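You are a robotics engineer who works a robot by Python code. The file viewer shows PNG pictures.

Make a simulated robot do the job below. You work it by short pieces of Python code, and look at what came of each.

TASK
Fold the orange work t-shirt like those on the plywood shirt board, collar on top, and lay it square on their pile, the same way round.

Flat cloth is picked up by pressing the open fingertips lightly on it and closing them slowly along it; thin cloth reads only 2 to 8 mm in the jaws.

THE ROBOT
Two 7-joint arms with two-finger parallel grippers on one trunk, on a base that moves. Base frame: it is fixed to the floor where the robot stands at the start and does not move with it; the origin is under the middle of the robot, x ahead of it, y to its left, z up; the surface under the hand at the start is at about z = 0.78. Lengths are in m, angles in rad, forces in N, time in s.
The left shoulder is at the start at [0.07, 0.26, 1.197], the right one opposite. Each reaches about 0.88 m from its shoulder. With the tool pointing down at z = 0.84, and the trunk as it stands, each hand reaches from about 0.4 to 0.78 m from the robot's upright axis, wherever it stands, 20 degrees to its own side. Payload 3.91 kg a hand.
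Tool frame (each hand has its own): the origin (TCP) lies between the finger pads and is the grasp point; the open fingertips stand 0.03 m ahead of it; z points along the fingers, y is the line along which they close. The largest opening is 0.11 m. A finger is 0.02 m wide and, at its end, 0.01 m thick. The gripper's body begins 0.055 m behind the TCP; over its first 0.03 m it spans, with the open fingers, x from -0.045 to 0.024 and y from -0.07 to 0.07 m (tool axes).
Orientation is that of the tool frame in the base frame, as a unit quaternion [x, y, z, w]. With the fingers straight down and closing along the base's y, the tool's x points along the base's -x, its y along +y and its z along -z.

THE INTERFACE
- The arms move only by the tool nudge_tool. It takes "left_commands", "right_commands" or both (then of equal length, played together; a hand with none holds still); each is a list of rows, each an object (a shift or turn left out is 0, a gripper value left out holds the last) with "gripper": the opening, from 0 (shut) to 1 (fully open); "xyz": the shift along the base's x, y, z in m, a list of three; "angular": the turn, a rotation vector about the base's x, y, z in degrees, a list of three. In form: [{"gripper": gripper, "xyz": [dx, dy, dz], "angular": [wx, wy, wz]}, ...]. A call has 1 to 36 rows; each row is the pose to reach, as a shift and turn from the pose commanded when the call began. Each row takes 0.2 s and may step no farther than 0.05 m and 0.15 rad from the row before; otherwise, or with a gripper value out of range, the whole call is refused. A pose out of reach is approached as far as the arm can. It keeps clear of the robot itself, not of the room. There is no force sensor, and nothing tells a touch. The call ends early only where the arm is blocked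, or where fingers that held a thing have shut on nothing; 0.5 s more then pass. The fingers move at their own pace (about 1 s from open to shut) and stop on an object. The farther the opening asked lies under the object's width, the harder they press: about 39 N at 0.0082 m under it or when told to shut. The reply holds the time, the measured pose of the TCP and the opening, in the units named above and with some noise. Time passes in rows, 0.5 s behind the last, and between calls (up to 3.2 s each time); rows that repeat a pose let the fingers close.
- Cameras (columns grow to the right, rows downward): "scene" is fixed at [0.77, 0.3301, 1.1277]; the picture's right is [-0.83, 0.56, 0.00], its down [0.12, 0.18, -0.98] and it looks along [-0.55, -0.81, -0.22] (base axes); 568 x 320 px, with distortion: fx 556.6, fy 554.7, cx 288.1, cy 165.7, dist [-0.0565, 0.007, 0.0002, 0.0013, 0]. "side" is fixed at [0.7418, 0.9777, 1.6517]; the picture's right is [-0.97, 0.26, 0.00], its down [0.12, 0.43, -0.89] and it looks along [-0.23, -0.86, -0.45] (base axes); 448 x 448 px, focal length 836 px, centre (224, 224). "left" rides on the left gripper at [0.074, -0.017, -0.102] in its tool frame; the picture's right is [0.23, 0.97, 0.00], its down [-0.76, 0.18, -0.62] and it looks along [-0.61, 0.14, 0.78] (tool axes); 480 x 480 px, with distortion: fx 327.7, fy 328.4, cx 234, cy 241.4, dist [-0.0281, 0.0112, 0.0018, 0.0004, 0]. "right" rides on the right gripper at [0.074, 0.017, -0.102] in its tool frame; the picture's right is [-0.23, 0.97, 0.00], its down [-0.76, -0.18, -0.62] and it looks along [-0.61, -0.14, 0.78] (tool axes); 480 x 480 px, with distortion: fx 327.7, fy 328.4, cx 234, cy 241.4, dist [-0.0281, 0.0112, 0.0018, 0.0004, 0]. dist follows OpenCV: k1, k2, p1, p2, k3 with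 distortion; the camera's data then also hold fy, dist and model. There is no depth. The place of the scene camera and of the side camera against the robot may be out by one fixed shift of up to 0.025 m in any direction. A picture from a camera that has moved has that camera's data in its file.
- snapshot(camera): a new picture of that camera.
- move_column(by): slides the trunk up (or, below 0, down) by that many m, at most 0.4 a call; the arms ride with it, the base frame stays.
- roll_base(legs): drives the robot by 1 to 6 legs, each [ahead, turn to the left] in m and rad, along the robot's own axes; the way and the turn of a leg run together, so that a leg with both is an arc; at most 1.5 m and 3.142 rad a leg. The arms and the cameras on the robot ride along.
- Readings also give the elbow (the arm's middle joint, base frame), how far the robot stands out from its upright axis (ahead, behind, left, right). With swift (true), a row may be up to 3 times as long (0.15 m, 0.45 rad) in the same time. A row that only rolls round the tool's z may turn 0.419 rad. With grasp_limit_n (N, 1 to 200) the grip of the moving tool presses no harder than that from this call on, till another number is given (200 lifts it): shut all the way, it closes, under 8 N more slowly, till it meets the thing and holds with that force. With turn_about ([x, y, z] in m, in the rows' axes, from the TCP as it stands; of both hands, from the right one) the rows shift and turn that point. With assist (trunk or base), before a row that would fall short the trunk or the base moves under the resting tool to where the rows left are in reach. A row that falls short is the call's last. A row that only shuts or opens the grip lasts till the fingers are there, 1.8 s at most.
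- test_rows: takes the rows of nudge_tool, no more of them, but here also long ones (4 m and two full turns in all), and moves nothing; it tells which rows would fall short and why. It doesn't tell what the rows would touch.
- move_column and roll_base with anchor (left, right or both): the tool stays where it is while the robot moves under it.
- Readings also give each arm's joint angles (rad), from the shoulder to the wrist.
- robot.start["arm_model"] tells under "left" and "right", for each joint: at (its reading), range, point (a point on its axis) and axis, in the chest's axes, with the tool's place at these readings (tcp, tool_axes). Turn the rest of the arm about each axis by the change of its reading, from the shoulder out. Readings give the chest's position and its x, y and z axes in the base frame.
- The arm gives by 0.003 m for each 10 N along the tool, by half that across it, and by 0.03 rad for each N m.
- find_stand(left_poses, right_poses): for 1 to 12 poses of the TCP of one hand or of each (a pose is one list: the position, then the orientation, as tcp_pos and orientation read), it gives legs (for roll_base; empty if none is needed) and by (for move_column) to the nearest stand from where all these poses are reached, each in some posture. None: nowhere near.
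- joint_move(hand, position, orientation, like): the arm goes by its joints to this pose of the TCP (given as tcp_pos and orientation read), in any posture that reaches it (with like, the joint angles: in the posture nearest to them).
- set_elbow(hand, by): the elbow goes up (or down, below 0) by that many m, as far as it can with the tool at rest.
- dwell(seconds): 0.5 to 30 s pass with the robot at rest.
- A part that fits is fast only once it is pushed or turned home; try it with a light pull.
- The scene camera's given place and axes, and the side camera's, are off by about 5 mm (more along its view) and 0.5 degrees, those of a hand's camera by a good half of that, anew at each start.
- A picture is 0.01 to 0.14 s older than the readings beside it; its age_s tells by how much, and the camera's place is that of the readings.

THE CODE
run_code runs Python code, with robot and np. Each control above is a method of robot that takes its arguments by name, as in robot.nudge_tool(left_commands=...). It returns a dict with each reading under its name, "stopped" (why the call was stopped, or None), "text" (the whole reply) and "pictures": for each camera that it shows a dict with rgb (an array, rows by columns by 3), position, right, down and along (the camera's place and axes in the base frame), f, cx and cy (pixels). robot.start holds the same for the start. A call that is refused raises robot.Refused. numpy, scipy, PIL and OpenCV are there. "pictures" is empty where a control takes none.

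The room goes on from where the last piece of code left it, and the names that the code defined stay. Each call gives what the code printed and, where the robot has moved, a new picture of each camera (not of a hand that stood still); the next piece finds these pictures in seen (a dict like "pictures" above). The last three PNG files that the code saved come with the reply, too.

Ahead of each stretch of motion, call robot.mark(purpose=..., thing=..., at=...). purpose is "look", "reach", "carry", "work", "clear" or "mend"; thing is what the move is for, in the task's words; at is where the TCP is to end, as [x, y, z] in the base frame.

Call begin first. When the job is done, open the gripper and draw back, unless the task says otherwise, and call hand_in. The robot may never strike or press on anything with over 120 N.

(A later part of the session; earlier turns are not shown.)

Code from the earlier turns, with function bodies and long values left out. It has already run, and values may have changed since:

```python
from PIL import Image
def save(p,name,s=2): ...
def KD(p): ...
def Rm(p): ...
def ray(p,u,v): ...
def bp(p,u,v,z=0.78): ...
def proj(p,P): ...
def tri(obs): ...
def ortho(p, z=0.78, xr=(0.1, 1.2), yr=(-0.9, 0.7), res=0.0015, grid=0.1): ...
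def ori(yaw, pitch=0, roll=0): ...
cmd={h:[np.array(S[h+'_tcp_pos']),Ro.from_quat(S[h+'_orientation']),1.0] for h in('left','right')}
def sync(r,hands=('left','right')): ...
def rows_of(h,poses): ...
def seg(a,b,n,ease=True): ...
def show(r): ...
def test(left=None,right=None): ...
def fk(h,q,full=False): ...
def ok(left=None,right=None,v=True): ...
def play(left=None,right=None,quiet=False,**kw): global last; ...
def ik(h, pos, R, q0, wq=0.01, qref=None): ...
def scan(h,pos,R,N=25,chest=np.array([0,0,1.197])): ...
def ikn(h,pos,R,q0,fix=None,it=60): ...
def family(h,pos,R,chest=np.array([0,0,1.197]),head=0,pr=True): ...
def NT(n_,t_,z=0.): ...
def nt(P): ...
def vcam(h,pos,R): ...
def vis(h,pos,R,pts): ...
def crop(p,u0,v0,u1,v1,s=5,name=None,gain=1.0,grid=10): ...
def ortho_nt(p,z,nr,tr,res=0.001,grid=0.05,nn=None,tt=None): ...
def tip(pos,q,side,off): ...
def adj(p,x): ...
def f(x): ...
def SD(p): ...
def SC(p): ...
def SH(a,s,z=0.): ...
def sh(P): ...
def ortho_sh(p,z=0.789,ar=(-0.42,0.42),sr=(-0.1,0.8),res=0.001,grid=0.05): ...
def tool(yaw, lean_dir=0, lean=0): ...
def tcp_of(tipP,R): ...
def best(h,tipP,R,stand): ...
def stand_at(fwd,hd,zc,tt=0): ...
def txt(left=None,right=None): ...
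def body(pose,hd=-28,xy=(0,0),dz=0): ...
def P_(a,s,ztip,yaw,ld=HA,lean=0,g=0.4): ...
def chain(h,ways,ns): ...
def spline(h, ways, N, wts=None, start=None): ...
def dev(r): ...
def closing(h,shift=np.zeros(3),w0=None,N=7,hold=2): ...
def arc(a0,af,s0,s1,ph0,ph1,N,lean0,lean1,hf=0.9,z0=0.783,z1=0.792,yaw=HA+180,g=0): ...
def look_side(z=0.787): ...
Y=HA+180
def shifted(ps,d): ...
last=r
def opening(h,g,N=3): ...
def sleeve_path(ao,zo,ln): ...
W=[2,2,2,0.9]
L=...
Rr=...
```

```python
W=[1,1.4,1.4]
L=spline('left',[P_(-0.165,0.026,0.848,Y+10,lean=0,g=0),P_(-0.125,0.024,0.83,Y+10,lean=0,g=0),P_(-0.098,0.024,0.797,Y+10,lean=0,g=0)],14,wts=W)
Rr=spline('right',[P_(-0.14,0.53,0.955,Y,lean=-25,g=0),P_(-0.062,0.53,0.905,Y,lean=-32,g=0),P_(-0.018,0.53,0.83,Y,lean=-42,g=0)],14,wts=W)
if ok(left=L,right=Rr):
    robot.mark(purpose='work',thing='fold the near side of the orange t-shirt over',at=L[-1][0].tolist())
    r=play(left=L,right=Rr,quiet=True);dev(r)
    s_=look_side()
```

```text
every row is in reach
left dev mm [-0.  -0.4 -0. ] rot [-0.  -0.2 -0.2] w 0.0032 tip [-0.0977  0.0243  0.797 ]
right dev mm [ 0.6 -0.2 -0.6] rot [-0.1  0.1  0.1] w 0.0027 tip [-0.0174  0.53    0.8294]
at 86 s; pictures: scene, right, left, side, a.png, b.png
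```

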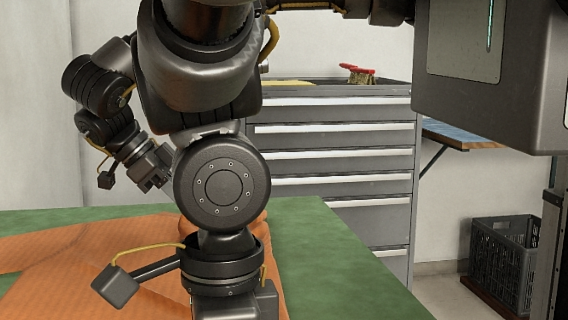

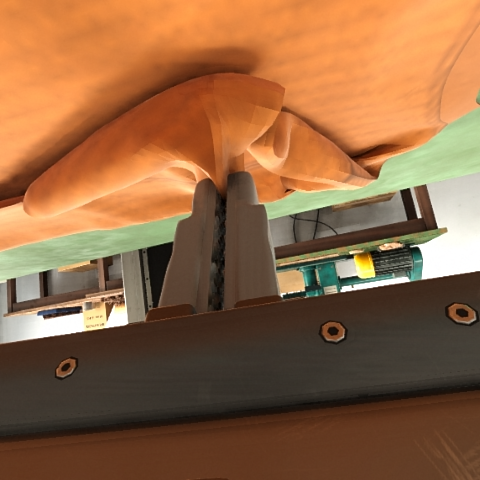

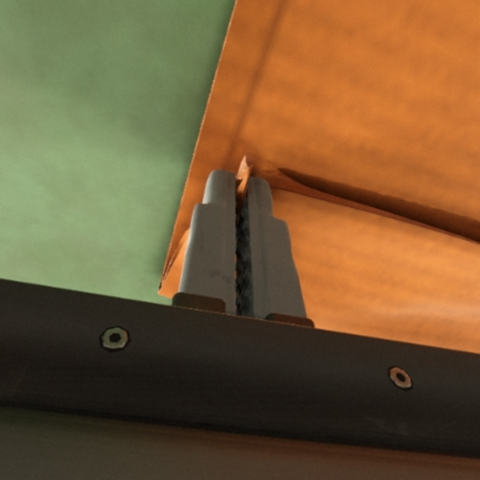

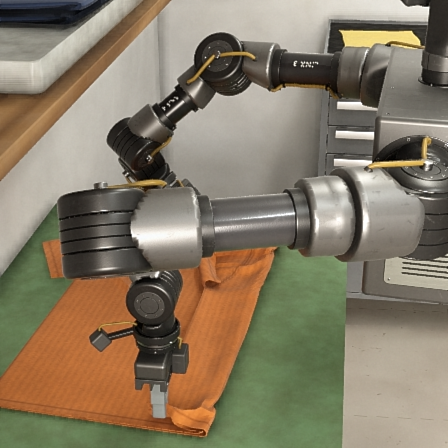

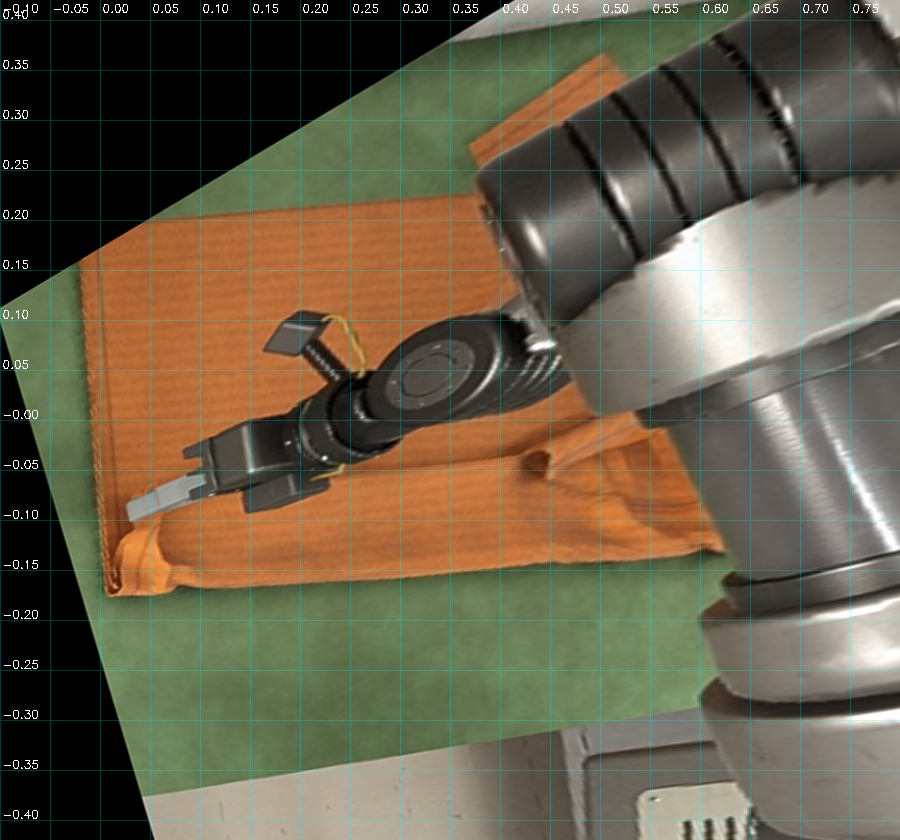

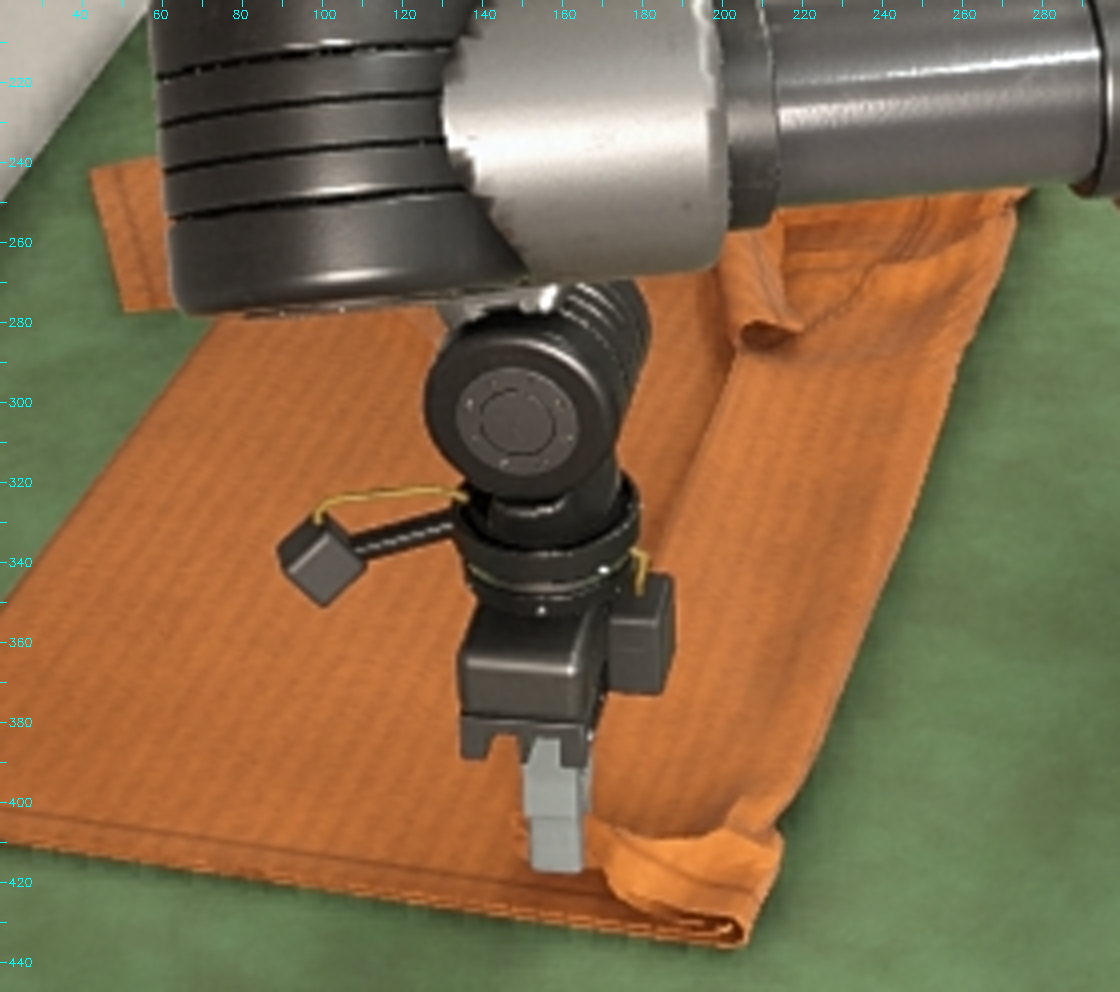

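```python
L0=opening('left',0.3);R0=opening('right',0.3)
L=L0+spline('left',[P_(-0.085,0.024,0.83,Y+8,lean=0,g=0.35),P_(0.07,0.01,0.88,Y+4,lean=8,g=0.4)],10,start=L0[-1])
Rr=R0+spline('right',[P_(0.04,0.53,0.828,Y,lean=-30,g=0.35),P_(0.16,0.50,0.89,Y,lean=8,g=0.4)],10,start=R0[-1])
if ok(left=L,right=Rr):
    robot.mark(purpose='clear',thing='near flap of the orange t-shirt',at=L[-1][0].tolist())
    r=play(left=L,right=Rr,quiet=True);dev(r);print(r['stopped'],r['left_joint angles'],r['right_joint angles'])
    s_=look_side()
```

```text
every row is in reach
left dev mm [ 0.2 -0.7 -0.4] rot [ 0.1  0.1 -0.2] w 0.0432 tip [0.0704 0.0105 0.8796]
right dev mm [ 1.  -0.5 -0.4] rot [0.1 0.2 0.1] w 0.0427 tip [0.161  0.4999 0.8896]
None [1.819, 0.469, -2.122, 1.632, -1.056, 0.072, -0.419] [1.794, 0.401, -2.129, 1.335, -1.082, 0.19, -0.546]
at 94 s; pictures: scene, right, left, side, a.png, b.png
```

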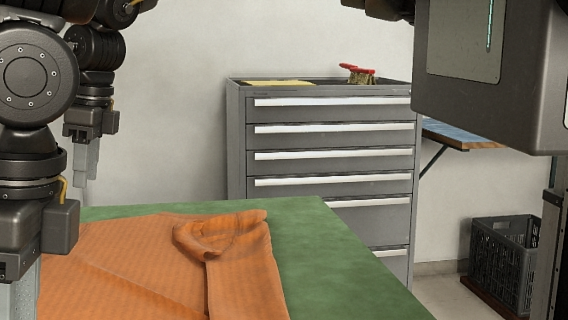

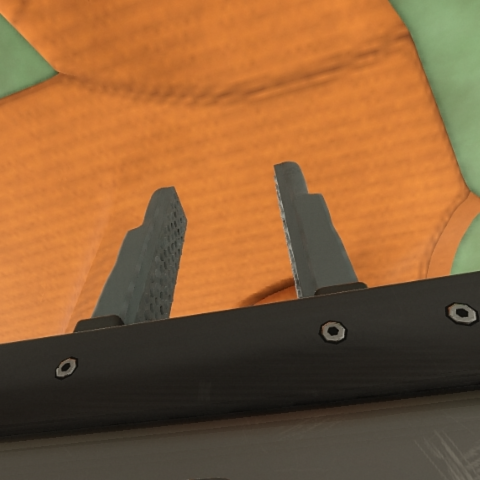

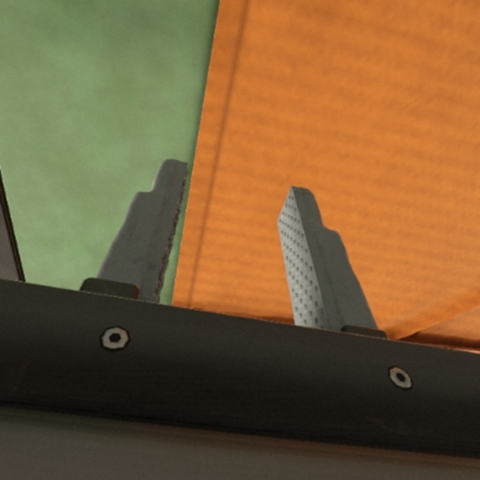

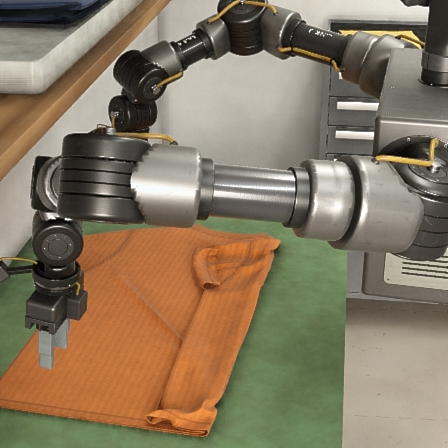

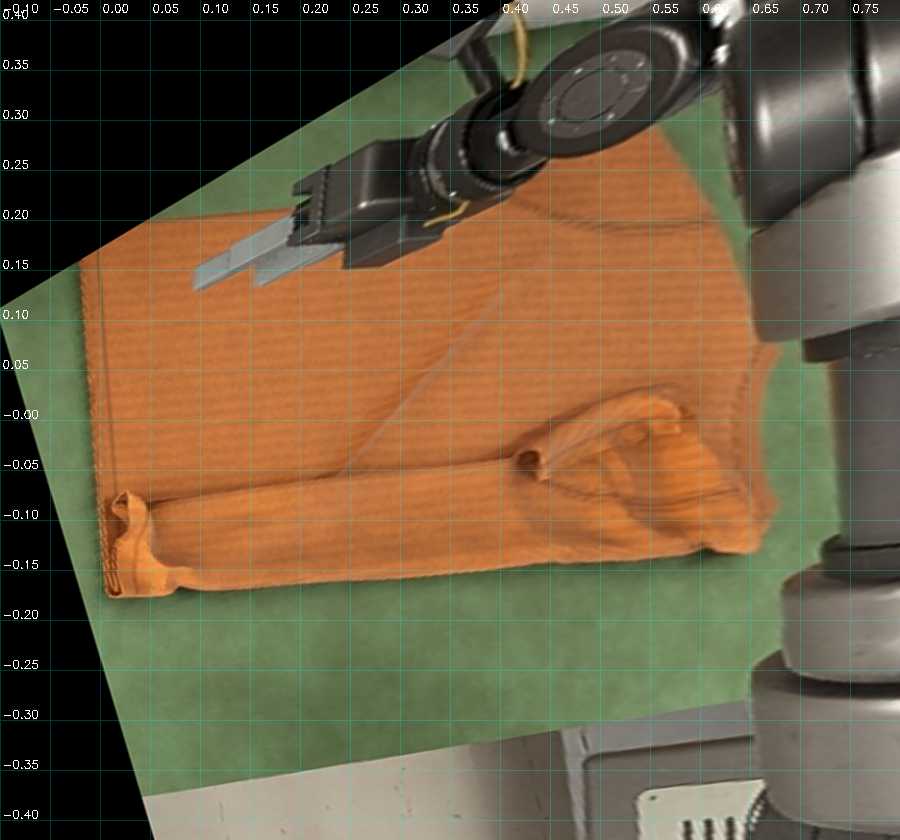

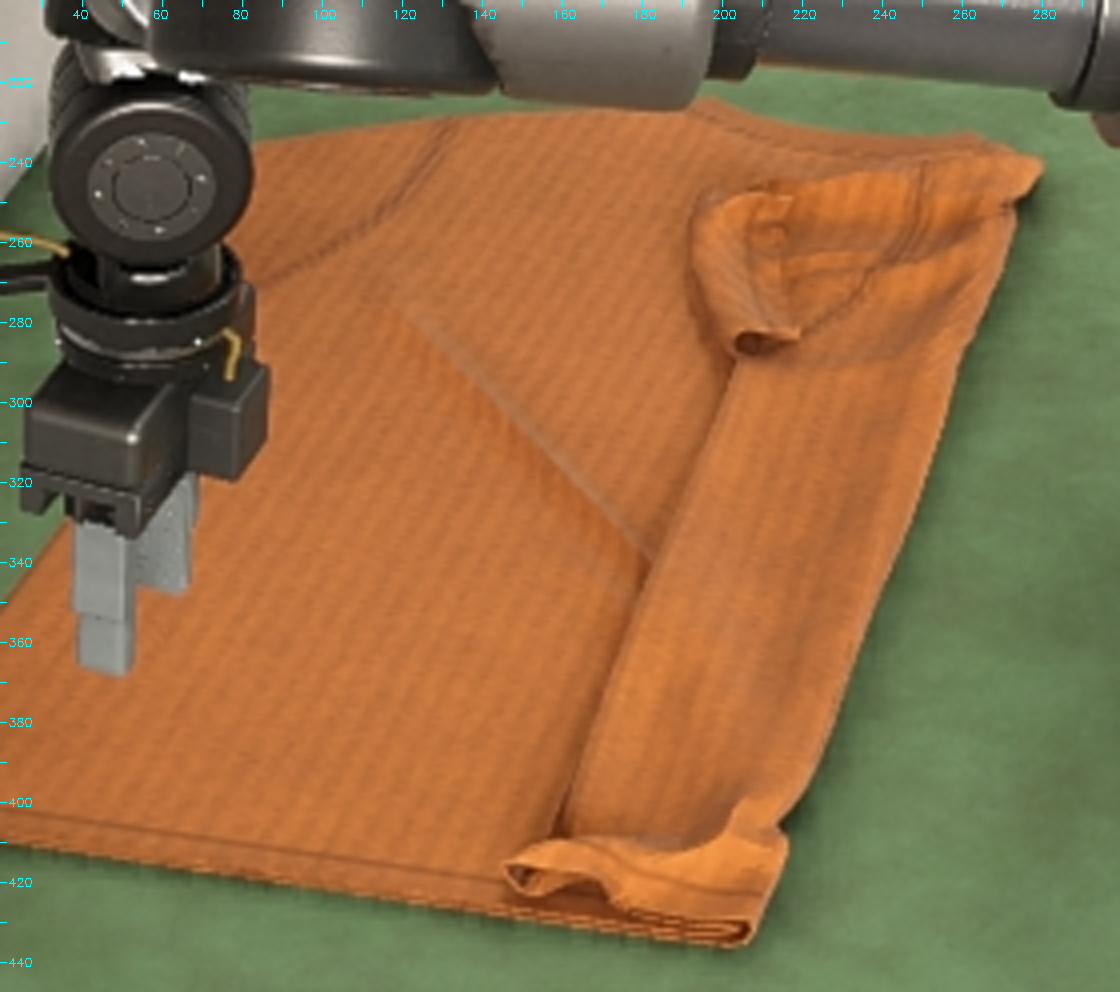

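```python
ps=SD(s_);pc=SC(robot.snapshot(camera='scene')['pictures']['scene'])
Rr=spline('right',[P_(-0.055,0.485,0.85,Y+25,lean=0,g=0.6)],8)
if ok(right=Rr):
    robot.mark(purpose='work',thing='smooth the near cuff of the orange t-shirt',at=Rr[-1][0].tolist())
    r=play(right=Rr,quiet=True);dev(r)
    pr2=robot.snapshot(camera='right')['pictures']['right'];save(pr2,'a.png',2)
    Image.fromarray(ortho_sh(pr2,0.80,(-0.18,0.08),(0.34,0.70),0.00035,0.02)).save('b.png')
    crop(pc,160,195,290,285,8,'c.png')
```

```text
every row is in reach
left dev mm [ 0.3 -0.3 -0.3] rot [ 0.1 -0.1 -0.2] w 0.0432 tip [0.0704 0.01   0.8797]
right dev mm [ 0.  -0.8 -0.5] rot [0.  0.1 0.1] w 0.0656 tip [-0.0546  0.4857  0.8495]
at 96 s; pictures: scene, right, side, a.png, b.png, c.png
```

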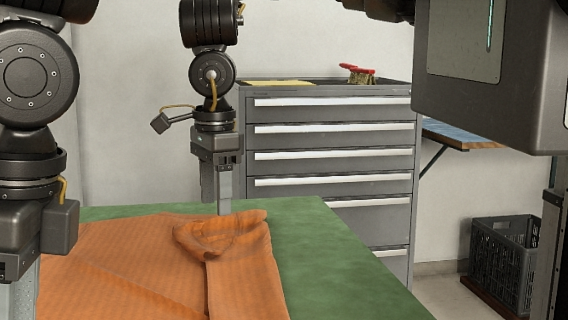

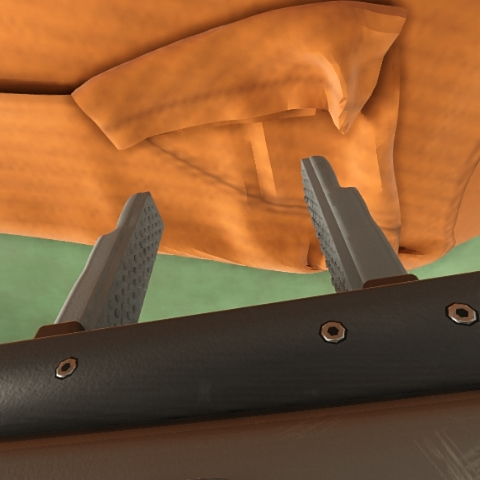

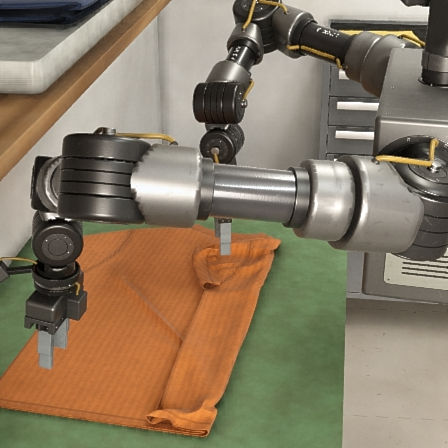

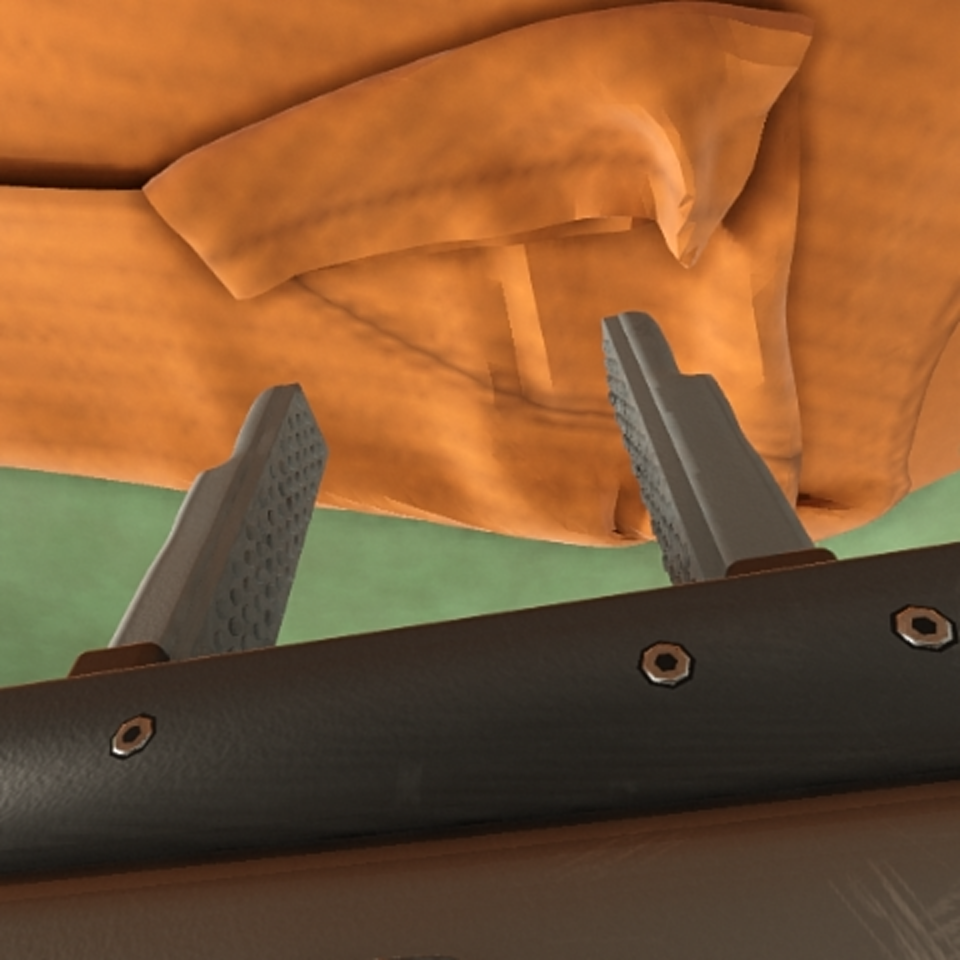

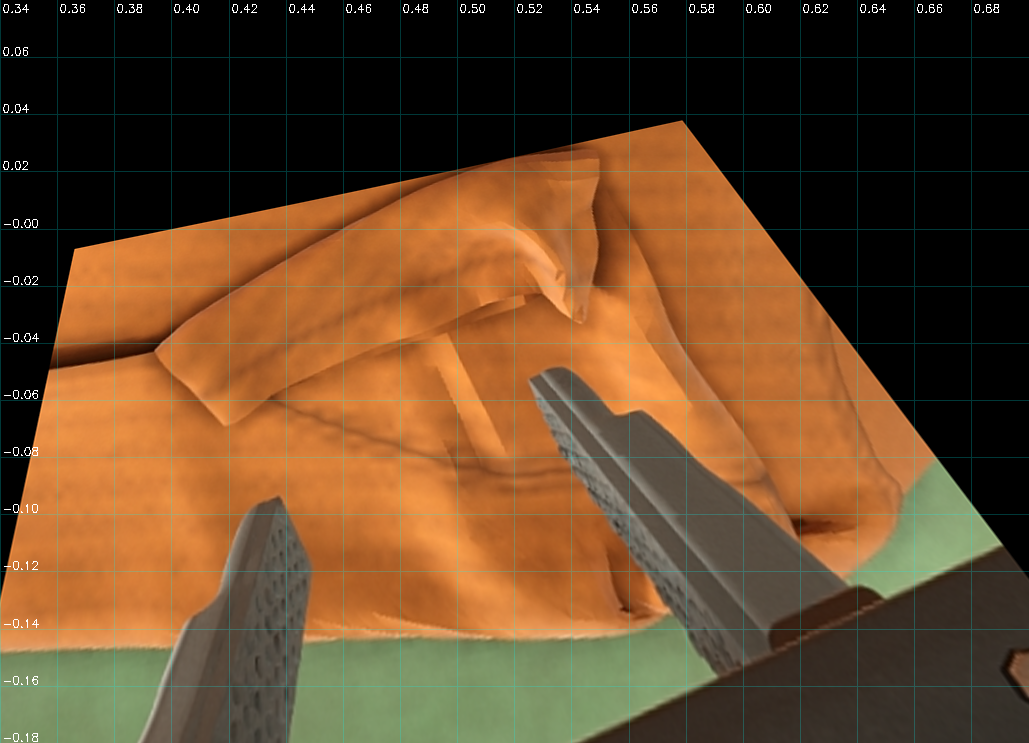

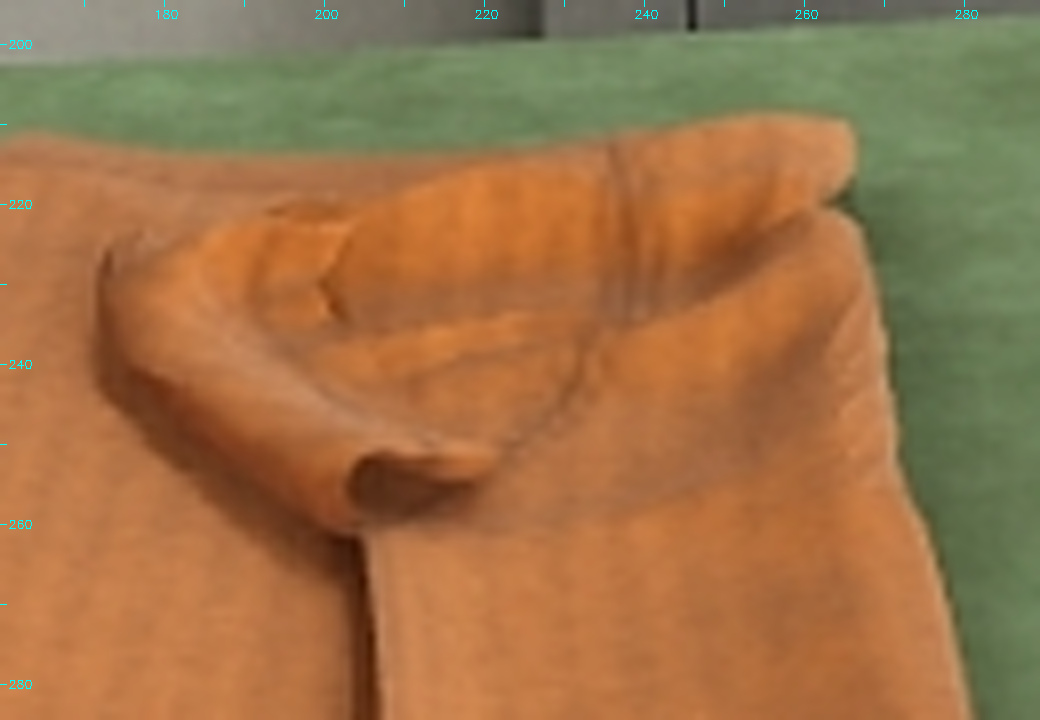

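```python
Rr=spline('right',[P_(-0.066,0.492,0.795,Y+25,g=0.6),P_(-0.04,0.482,0.7915,Y+25,g=0.6),P_(0.055,0.447,0.790,Y+25,g=0.6),P_(0.10,0.44,0.82,Y+20,g=0.6),P_(0.17,0.47,0.88,Y+10,lean=8,g=0.5)],20,wts=[1.4,0.8,3,1.1,1.5])
if ok(right=Rr):
    r=play(right=Rr,quiet=True);dev(r)
    s_=look_side()
```

```text
every row is in reach
left dev mm [ 0.5 -0.1 -0.4] rot [ 0.1 -0.1 -0.2] w 0.0432 tip [0.0705 0.0098 0.8796]
right dev mm [ 0.3  0.1 -0.3] rot [0.  0.1 0.2] w 0.0548 tip [0.1701 0.4697 0.8797]
at 101 s; pictures: scene, right, side, a.png, b.png
```

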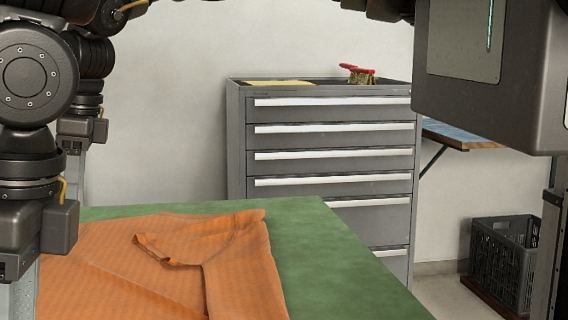

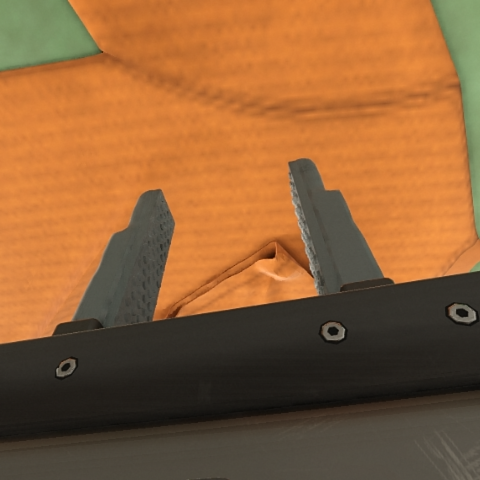

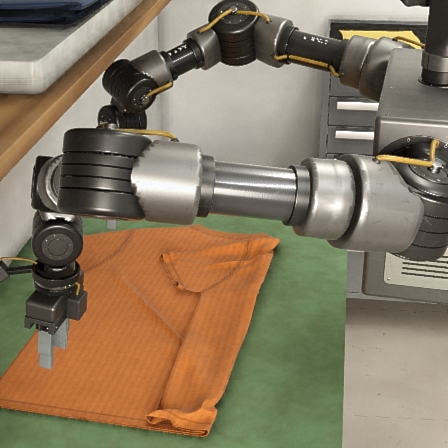

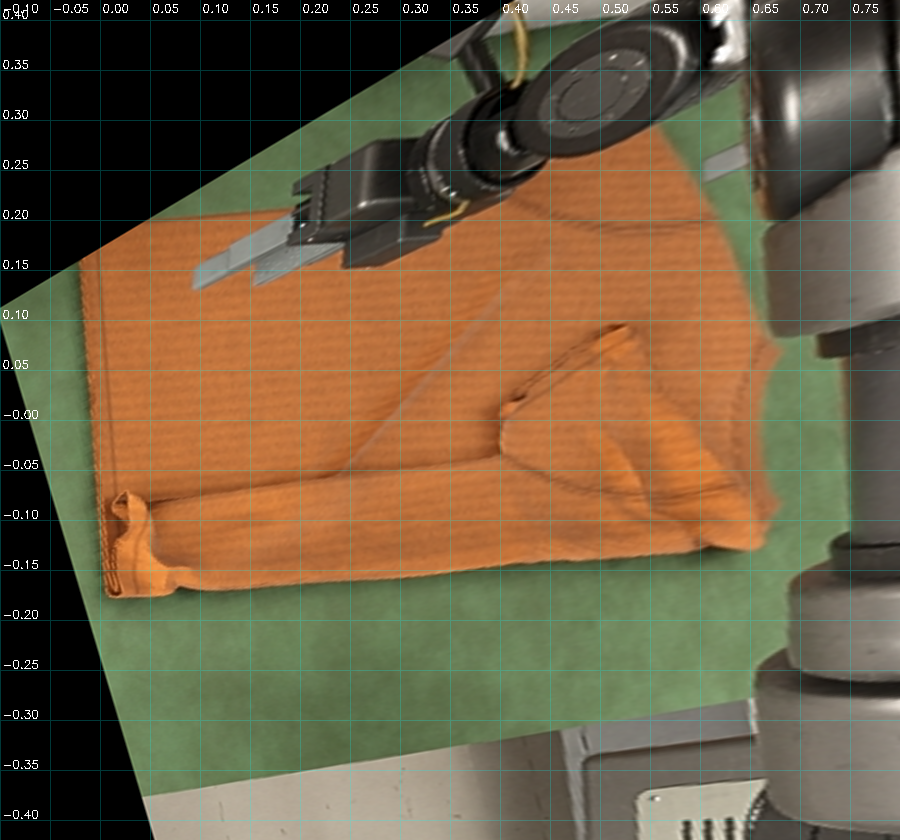

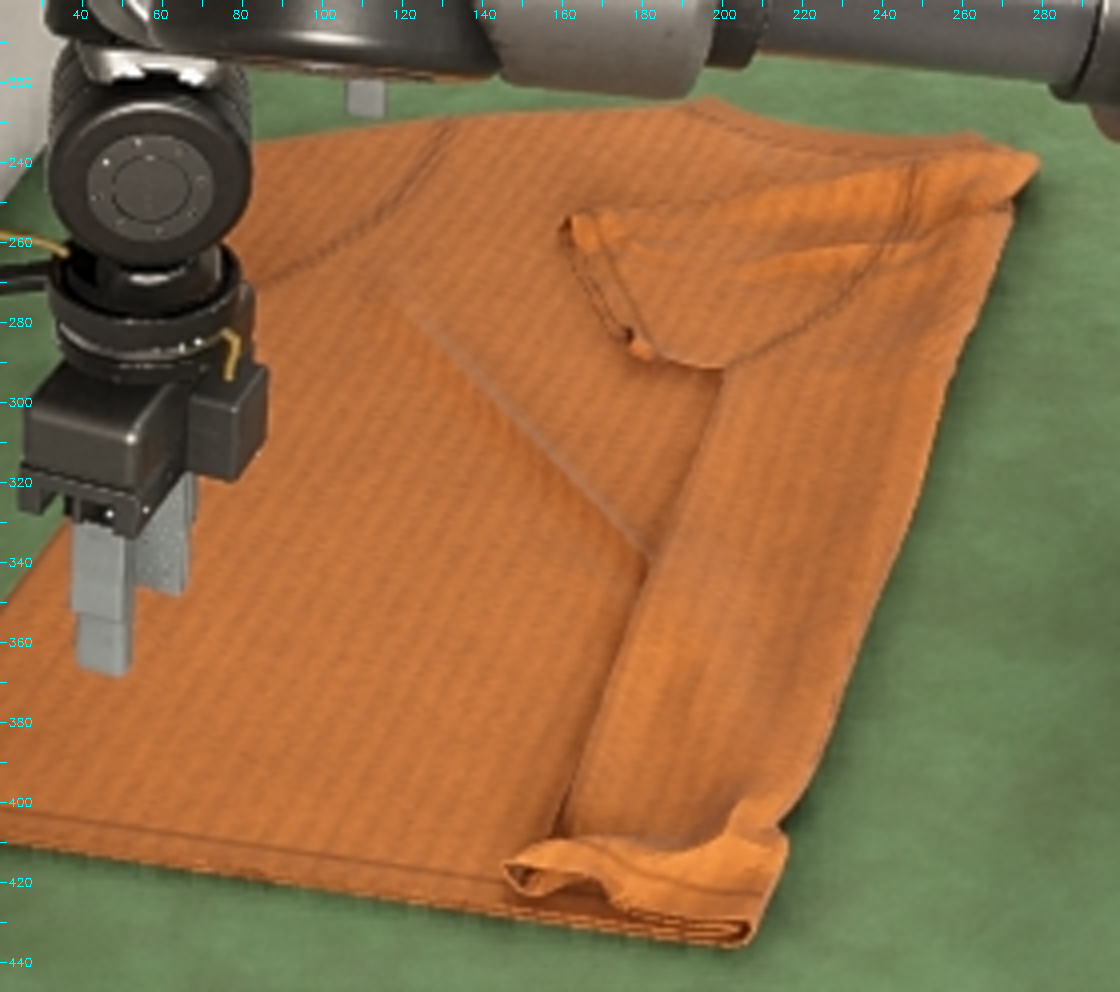

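```python
H0=SH(-0.05,-0.004);HA=-28.0
ea=np.array([np.cos(np.radians(HA)),np.sin(np.radians(HA)),0]);el=np.array([-ea[1],ea[0],0]);Y=HA+180
def P_(a,s,ztip,yaw=None,ld=None,lean=0,g=0.4):
    R=tool(Y if yaw is None else yaw,HA if ld is None else ld,lean);return (tcp_of(SH(a,s,ztip),R),R,g)
print('robot in shirt frame',sh(np.array(last['chest position'])))
for lnR,endR,lnL,endL in[(35,78,5,65),(38,70,10,60),(42,65,15,55)]:
    wl=[P_(0.228,0.03,0.80,lean=lnL),P_(0.228,0.03,0.783,lean=lnL),P_(0.185,0.04,0.83,lean=lnL+10),P_(0.14,0.04,0.852,lean=32),P_(0.115,0.04,0.84,lean=50),P_(0.10,0.04,0.82,lean=endL)]
    wr=[P_(0.36,0.527,0.81,lean=lnR),P_(0.36,0.527,0.786,lean=lnR),P_(0.26,0.527,0.91,lean=lnR+8),P_(0.14,0.527,0.975,lean=55),P_(0.05,0.527,0.91,lean=65),P_(0.02,0.527,0.84,lean=endR)]
    print(lnR,endR,txt(left=chain('left',wl,[5]*6),right=chain('right',wr,[5]*6))[:420])
```

```text
robot in shirt frame [-0.47194328  0.25804525  1.1969    ]
35 78 left hand would fall short: row 28 (row 28: joint 3 at its end (1 is at the shoulder); short by 0.003 m and 0.017 rad; another posture of the arm reaches the last pose; with assist the robot looks for a place from which the rows are in reach)
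right hand would fall short: row 27, 28, 29, 30 (row 27: the arm would meet the robot's body; short by 0.004 m and 0.017 rad; another posture of the arm reaches the last pose; w
38 70 right hand would fall short: row 28, 29, 30 (row 28: the arm would meet the robot's body; short by 0.005 m and 0.0 rad; another posture of the arm reaches the last pose; with assist the robot looks for a place from which the rows are in reach)
42 65 every row is in reach
at 101 s; pictures: scene, side
```

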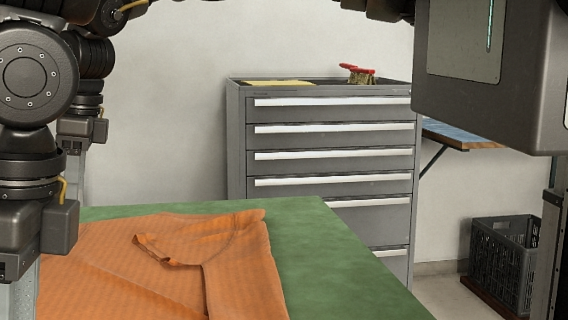

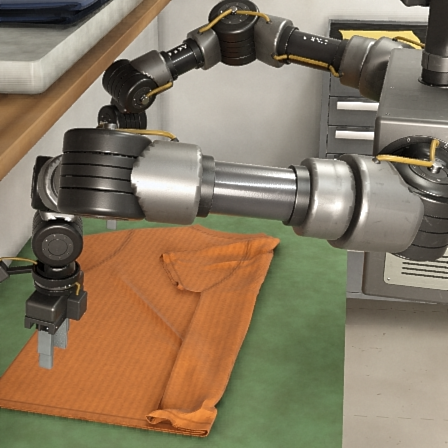

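```python
L=spline('left',[P_(0.228,0.03,0.803,lean=5,g=0.04/0.11)],10)
Rr=spline('right',[P_(0.356,0.527,0.812,lean=35,g=0.038/0.11)],10)
if ok(left=L,right=Rr):
    robot.mark(purpose='reach',thing='far hem corner and far sleeve of the orange t-shirt',at=L[-1][0].tolist())
    r=play(left=L,right=Rr,quiet=True);dev(r);print(r['left_joint angles'],r['right_joint angles'])
    pl2=robot.snapshot(camera='left')['pictures']['left'];pr2=robot.snapshot(camera='right')['pictures']['right']
    Image.fromarray(np.hstack([ortho_sh(pl2,0.783,(0.14,0.32),(-0.06,0.12),0.0003,0.02),ortho_sh(pr2,0.783,(0.25,0.43),(0.43,0.61),0.0003,0.02)])).save('a.png')
```

```text
every row is in reach
left dev mm [-0.7 -0.2  0.2] rot [-0.2 -0.  -0.1] w 0.0402 tip [0.2276 0.0305 0.8032]
right dev mm [-0.1 -0.   0.1] rot [-0.1  0.1  0. ] w 0.0378 tip [0.3559 0.5271 0.8121]
[1.543, 0.134, -2.201, 0.712, -1.028, 0.387, -0.841] [1.447, 0.18, -2.183, 0.574, -0.572, 0.086, -0.895]
at 103 s; pictures: scene, right, left, side, a.png
```

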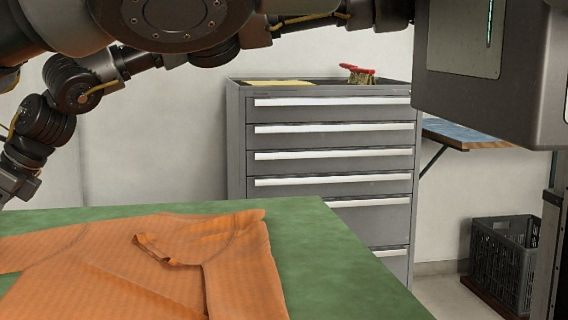

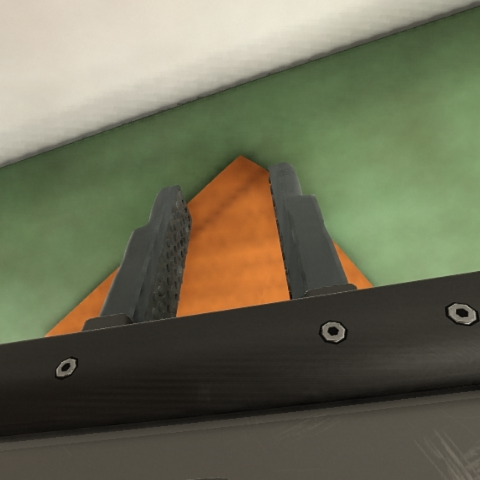

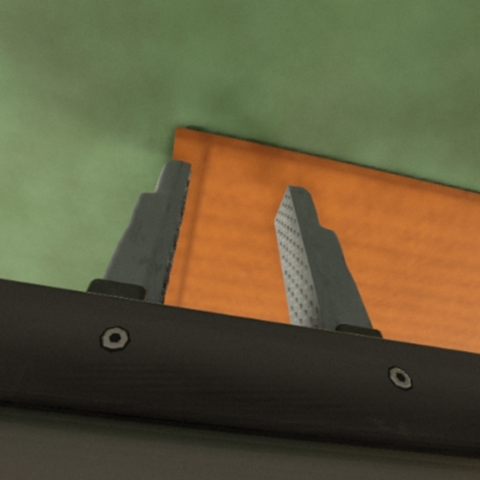

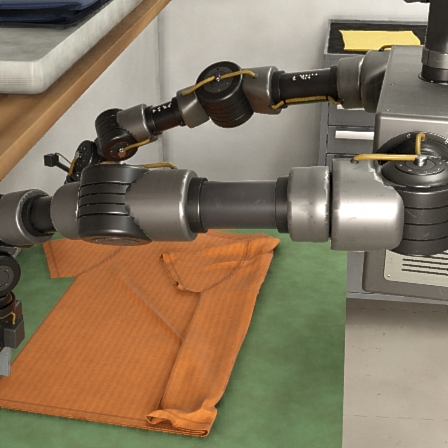

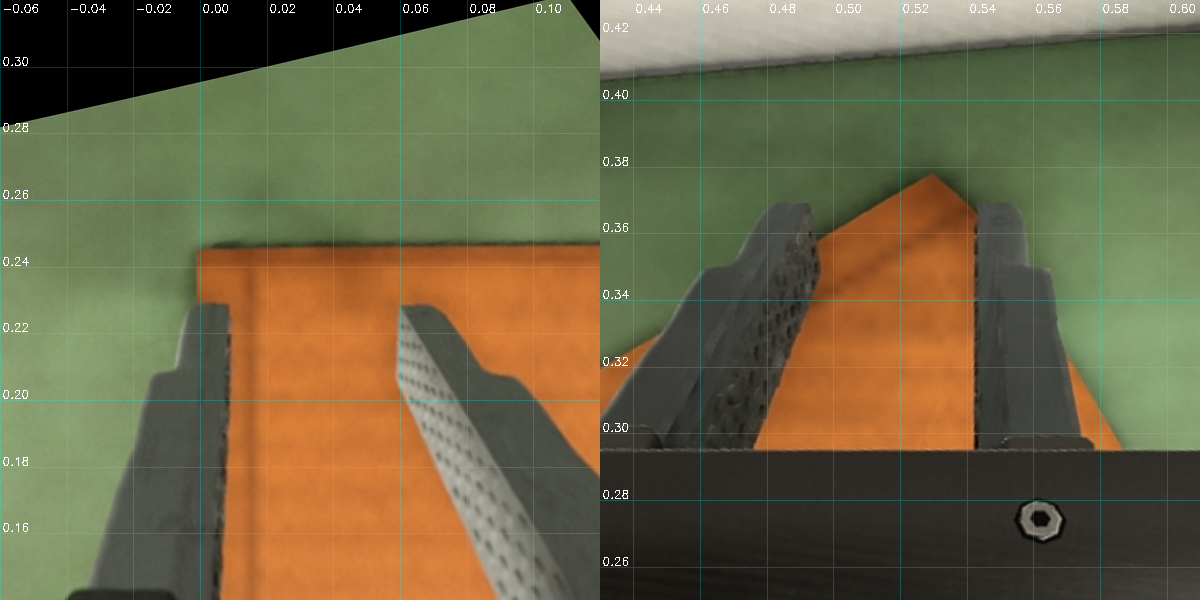

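```python
L=seg(cmd['left'],P_(0.231,0.03,0.7812,lean=5,g=0.04/0.11),5);Rr=seg(cmd['right'],P_(0.356,0.518,0.7860,lean=35,g=0.038/0.11),5)
if ok(left=L,right=Rr):
    r=play(left=L,right=Rr,quiet=True);dev(r)
    dz=[r[h+'_tcp_pos'][2]-cmd[h][0][2] for h in('left','right')]
    if min(dz)>0.0006:
        robot.mark(purpose='work',thing='pinch the far side of the orange t-shirt',at=cmd['left'][0].tolist())
        r=play(left=closing('left',-el*0.013,N=5),right=closing('right',N=5),quiet=True);dev(r)
```

```text
every row is in reach
left dev mm [-0.4  0.1  2.3] rot [-0.1 -0.2 -0. ] w 0.0402 tip [0.2307 0.0301 0.7835]
right dev mm [ 0.4 -0.3  1.7] rot [-0.1  0.1  0. ] w 0.0378 tip [0.3565 0.5181 0.7877]
left dev mm [0.3 0.3 2.3] rot [ 0.2 -0.5  0.1] w 0.0035 tip [0.2313 0.0424 0.7835]
right dev mm [0.6 0.4 1.7] rot [-0.  -0.3  0.1] w 0.003 tip [0.3564 0.5172 0.7878]
at 106 s; pictures: scene, right, left, side
```

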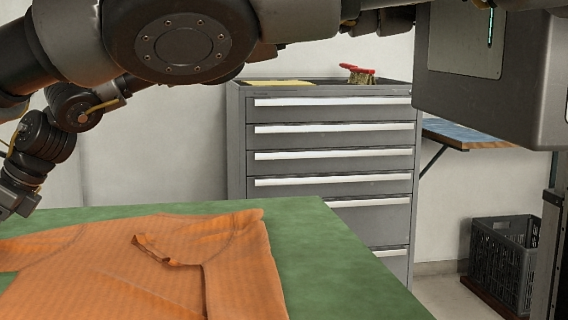

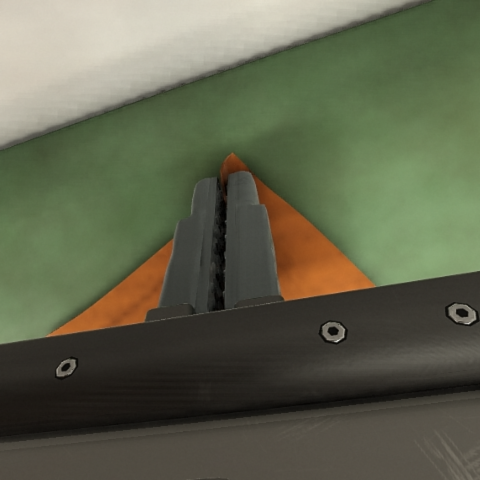

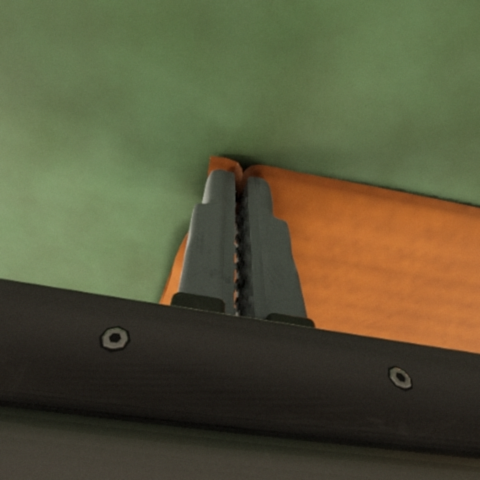

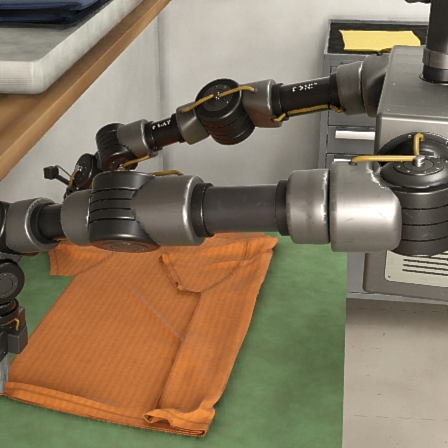

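```python
W=[1,1,1]
L=spline('left',[P_(0.215,0.04,0.812,lean=12,g=0),P_(0.185,0.038,0.838,lean=22,g=0),P_(0.146,0.036,0.850,lean=32,g=0)],13,wts=W)
Rr=spline('right',[P_(0.315,0.518,0.865,lean=40,g=0),P_(0.24,0.518,0.93,lean=47,g=0),P_(0.15,0.518,0.962,lean=53,g=0)],13,wts=W)
if ok(left=L,right=Rr):
    robot.mark(purpose='work',thing='fold the far side of the orange t-shirt over',at=P_(0.10,0.036,0.82,lean=58)[0].tolist())
    r=play(left=L,right=Rr,quiet=True);dev(r);print(r['left_elbow'],r['right_elbow'])
    s_=look_side()
```

```text
every row is in reach
left dev mm [-0.1 -0.1 -0.4] rot [ 0.  -0.1  0.1] w 0.0035 tip [0.146  0.0361 0.8496]
right dev mm [ 0.9 -0.6  0.2] rot [0.1 0.3 0.1] w 0.003 tip [0.151  0.5181 0.9621]
[0.669, 0.129, 1.214] [0.205, -0.656, 1.265]
at 110 s; pictures: scene, right, left, side, a.png, b.png
```

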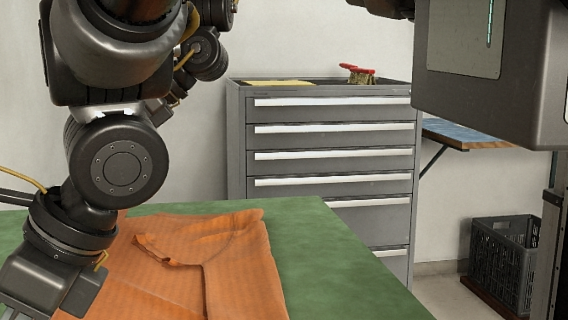

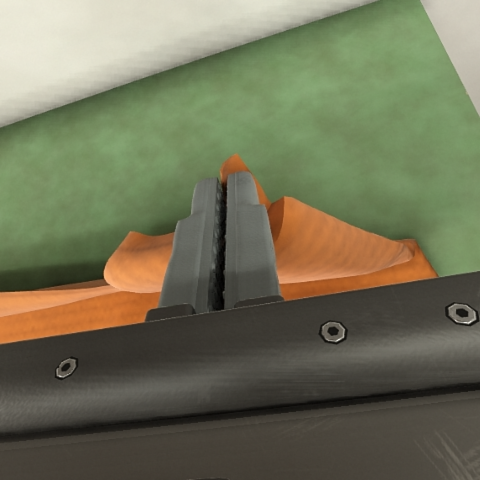

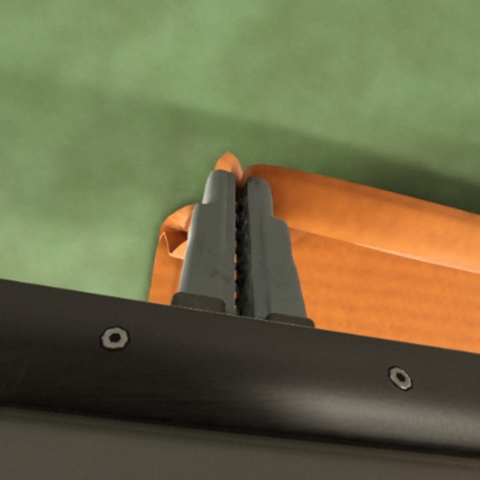

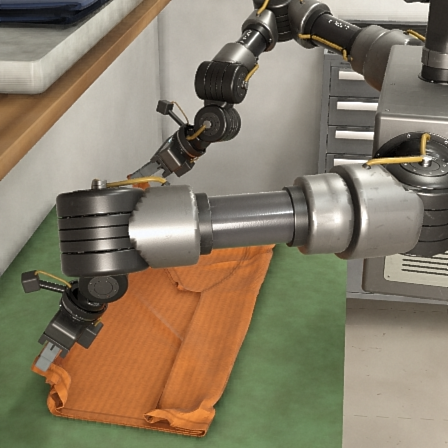

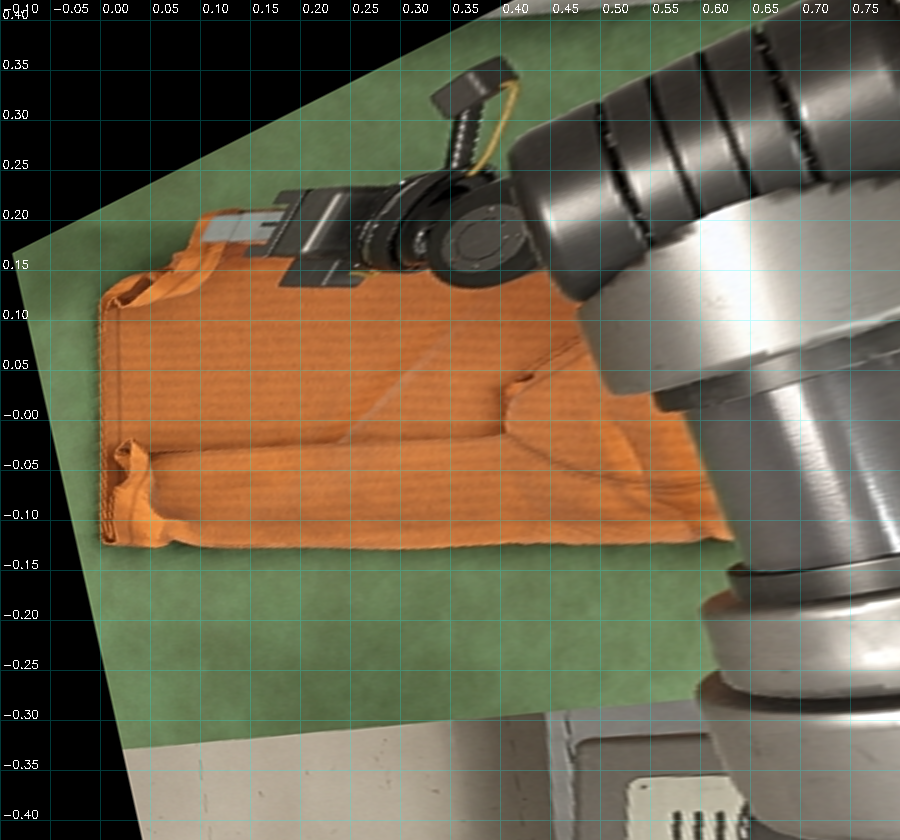

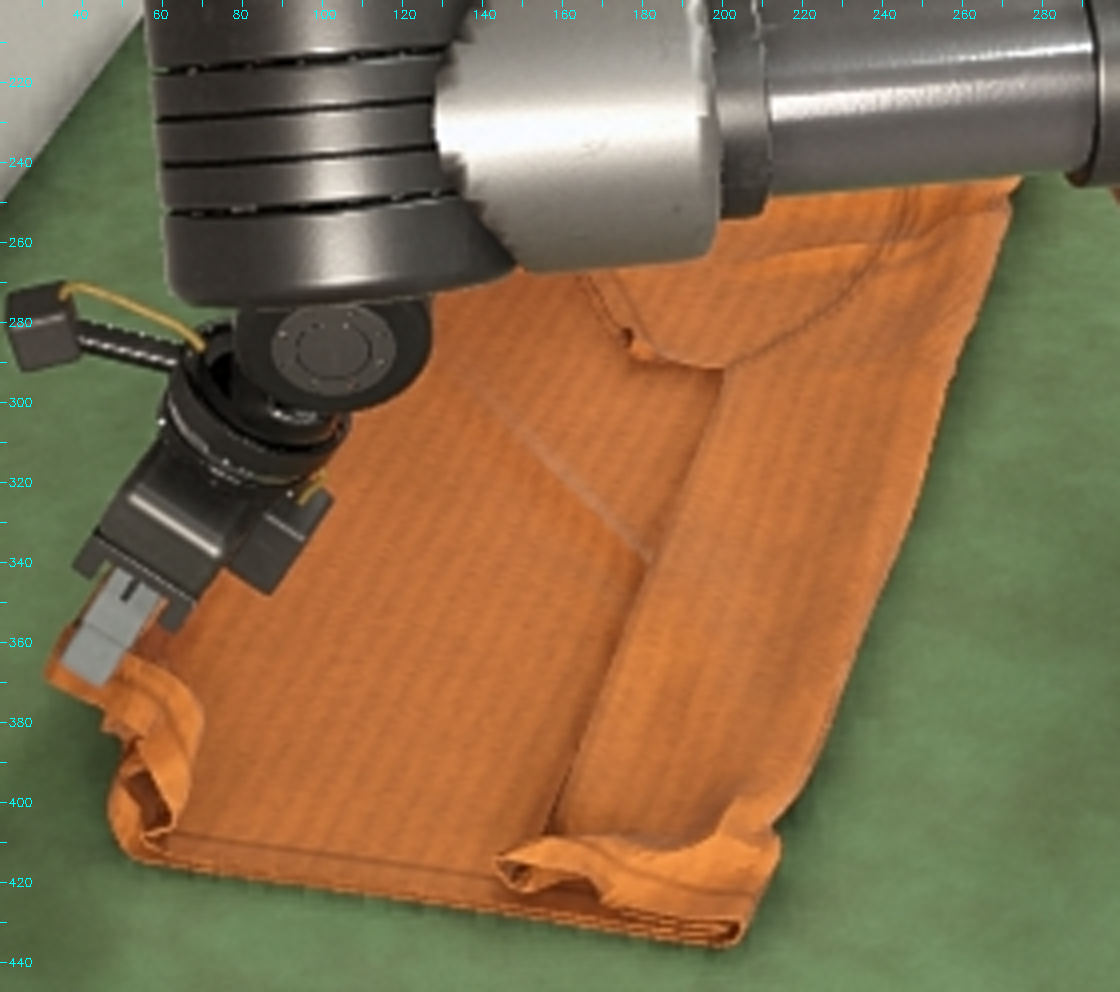

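```python
pr2=seen['right'];pl2=seen['left']
print(sh(bp(pr2,415,239,0.79)),sh(bp(pr2,0,292,0.80)),sh(bp(pl2,163,222,0.795)))
W=[1,1]
L=spline('left',[P_(0.12,0.035,0.84,lean=46,g=0),P_(0.104,0.034,0.818,lean=56,g=0)],12,wts=W)
Rr=spline('right',[P_(0.07,0.52,0.915,lean=60,g=0),P_(0.026,0.52,0.835,lean=65,g=0)],12,wts=W)
if ok(left=L,right=Rr):
    r=play(left=L,right=Rr,quiet=True);dev(r);print(r['left_elbow'],r['right_elbow'])
    s_=look_side()
```

```text
[0.14612856 0.65295756 0.79      ] [0.16194619 0.22974867 0.8       ] [0.12167583 0.00285531 0.795     ]
every row is in reach
left dev mm [-0.2 -0.8 -0.3] rot [ 0.4 -0.1  0.2] w 0.0035 tip [0.1042 0.0346 0.8177]
right dev mm [0.2 0.2 0.3] rot [-0.   0.2  0.1] w 0.003 tip [0.0261 0.5197 0.8353]
[0.667, 0.134, 1.17] [0.243, -0.63, 1.119]
at 114 s; pictures: scene, right, left, side, a.png, b.png
```

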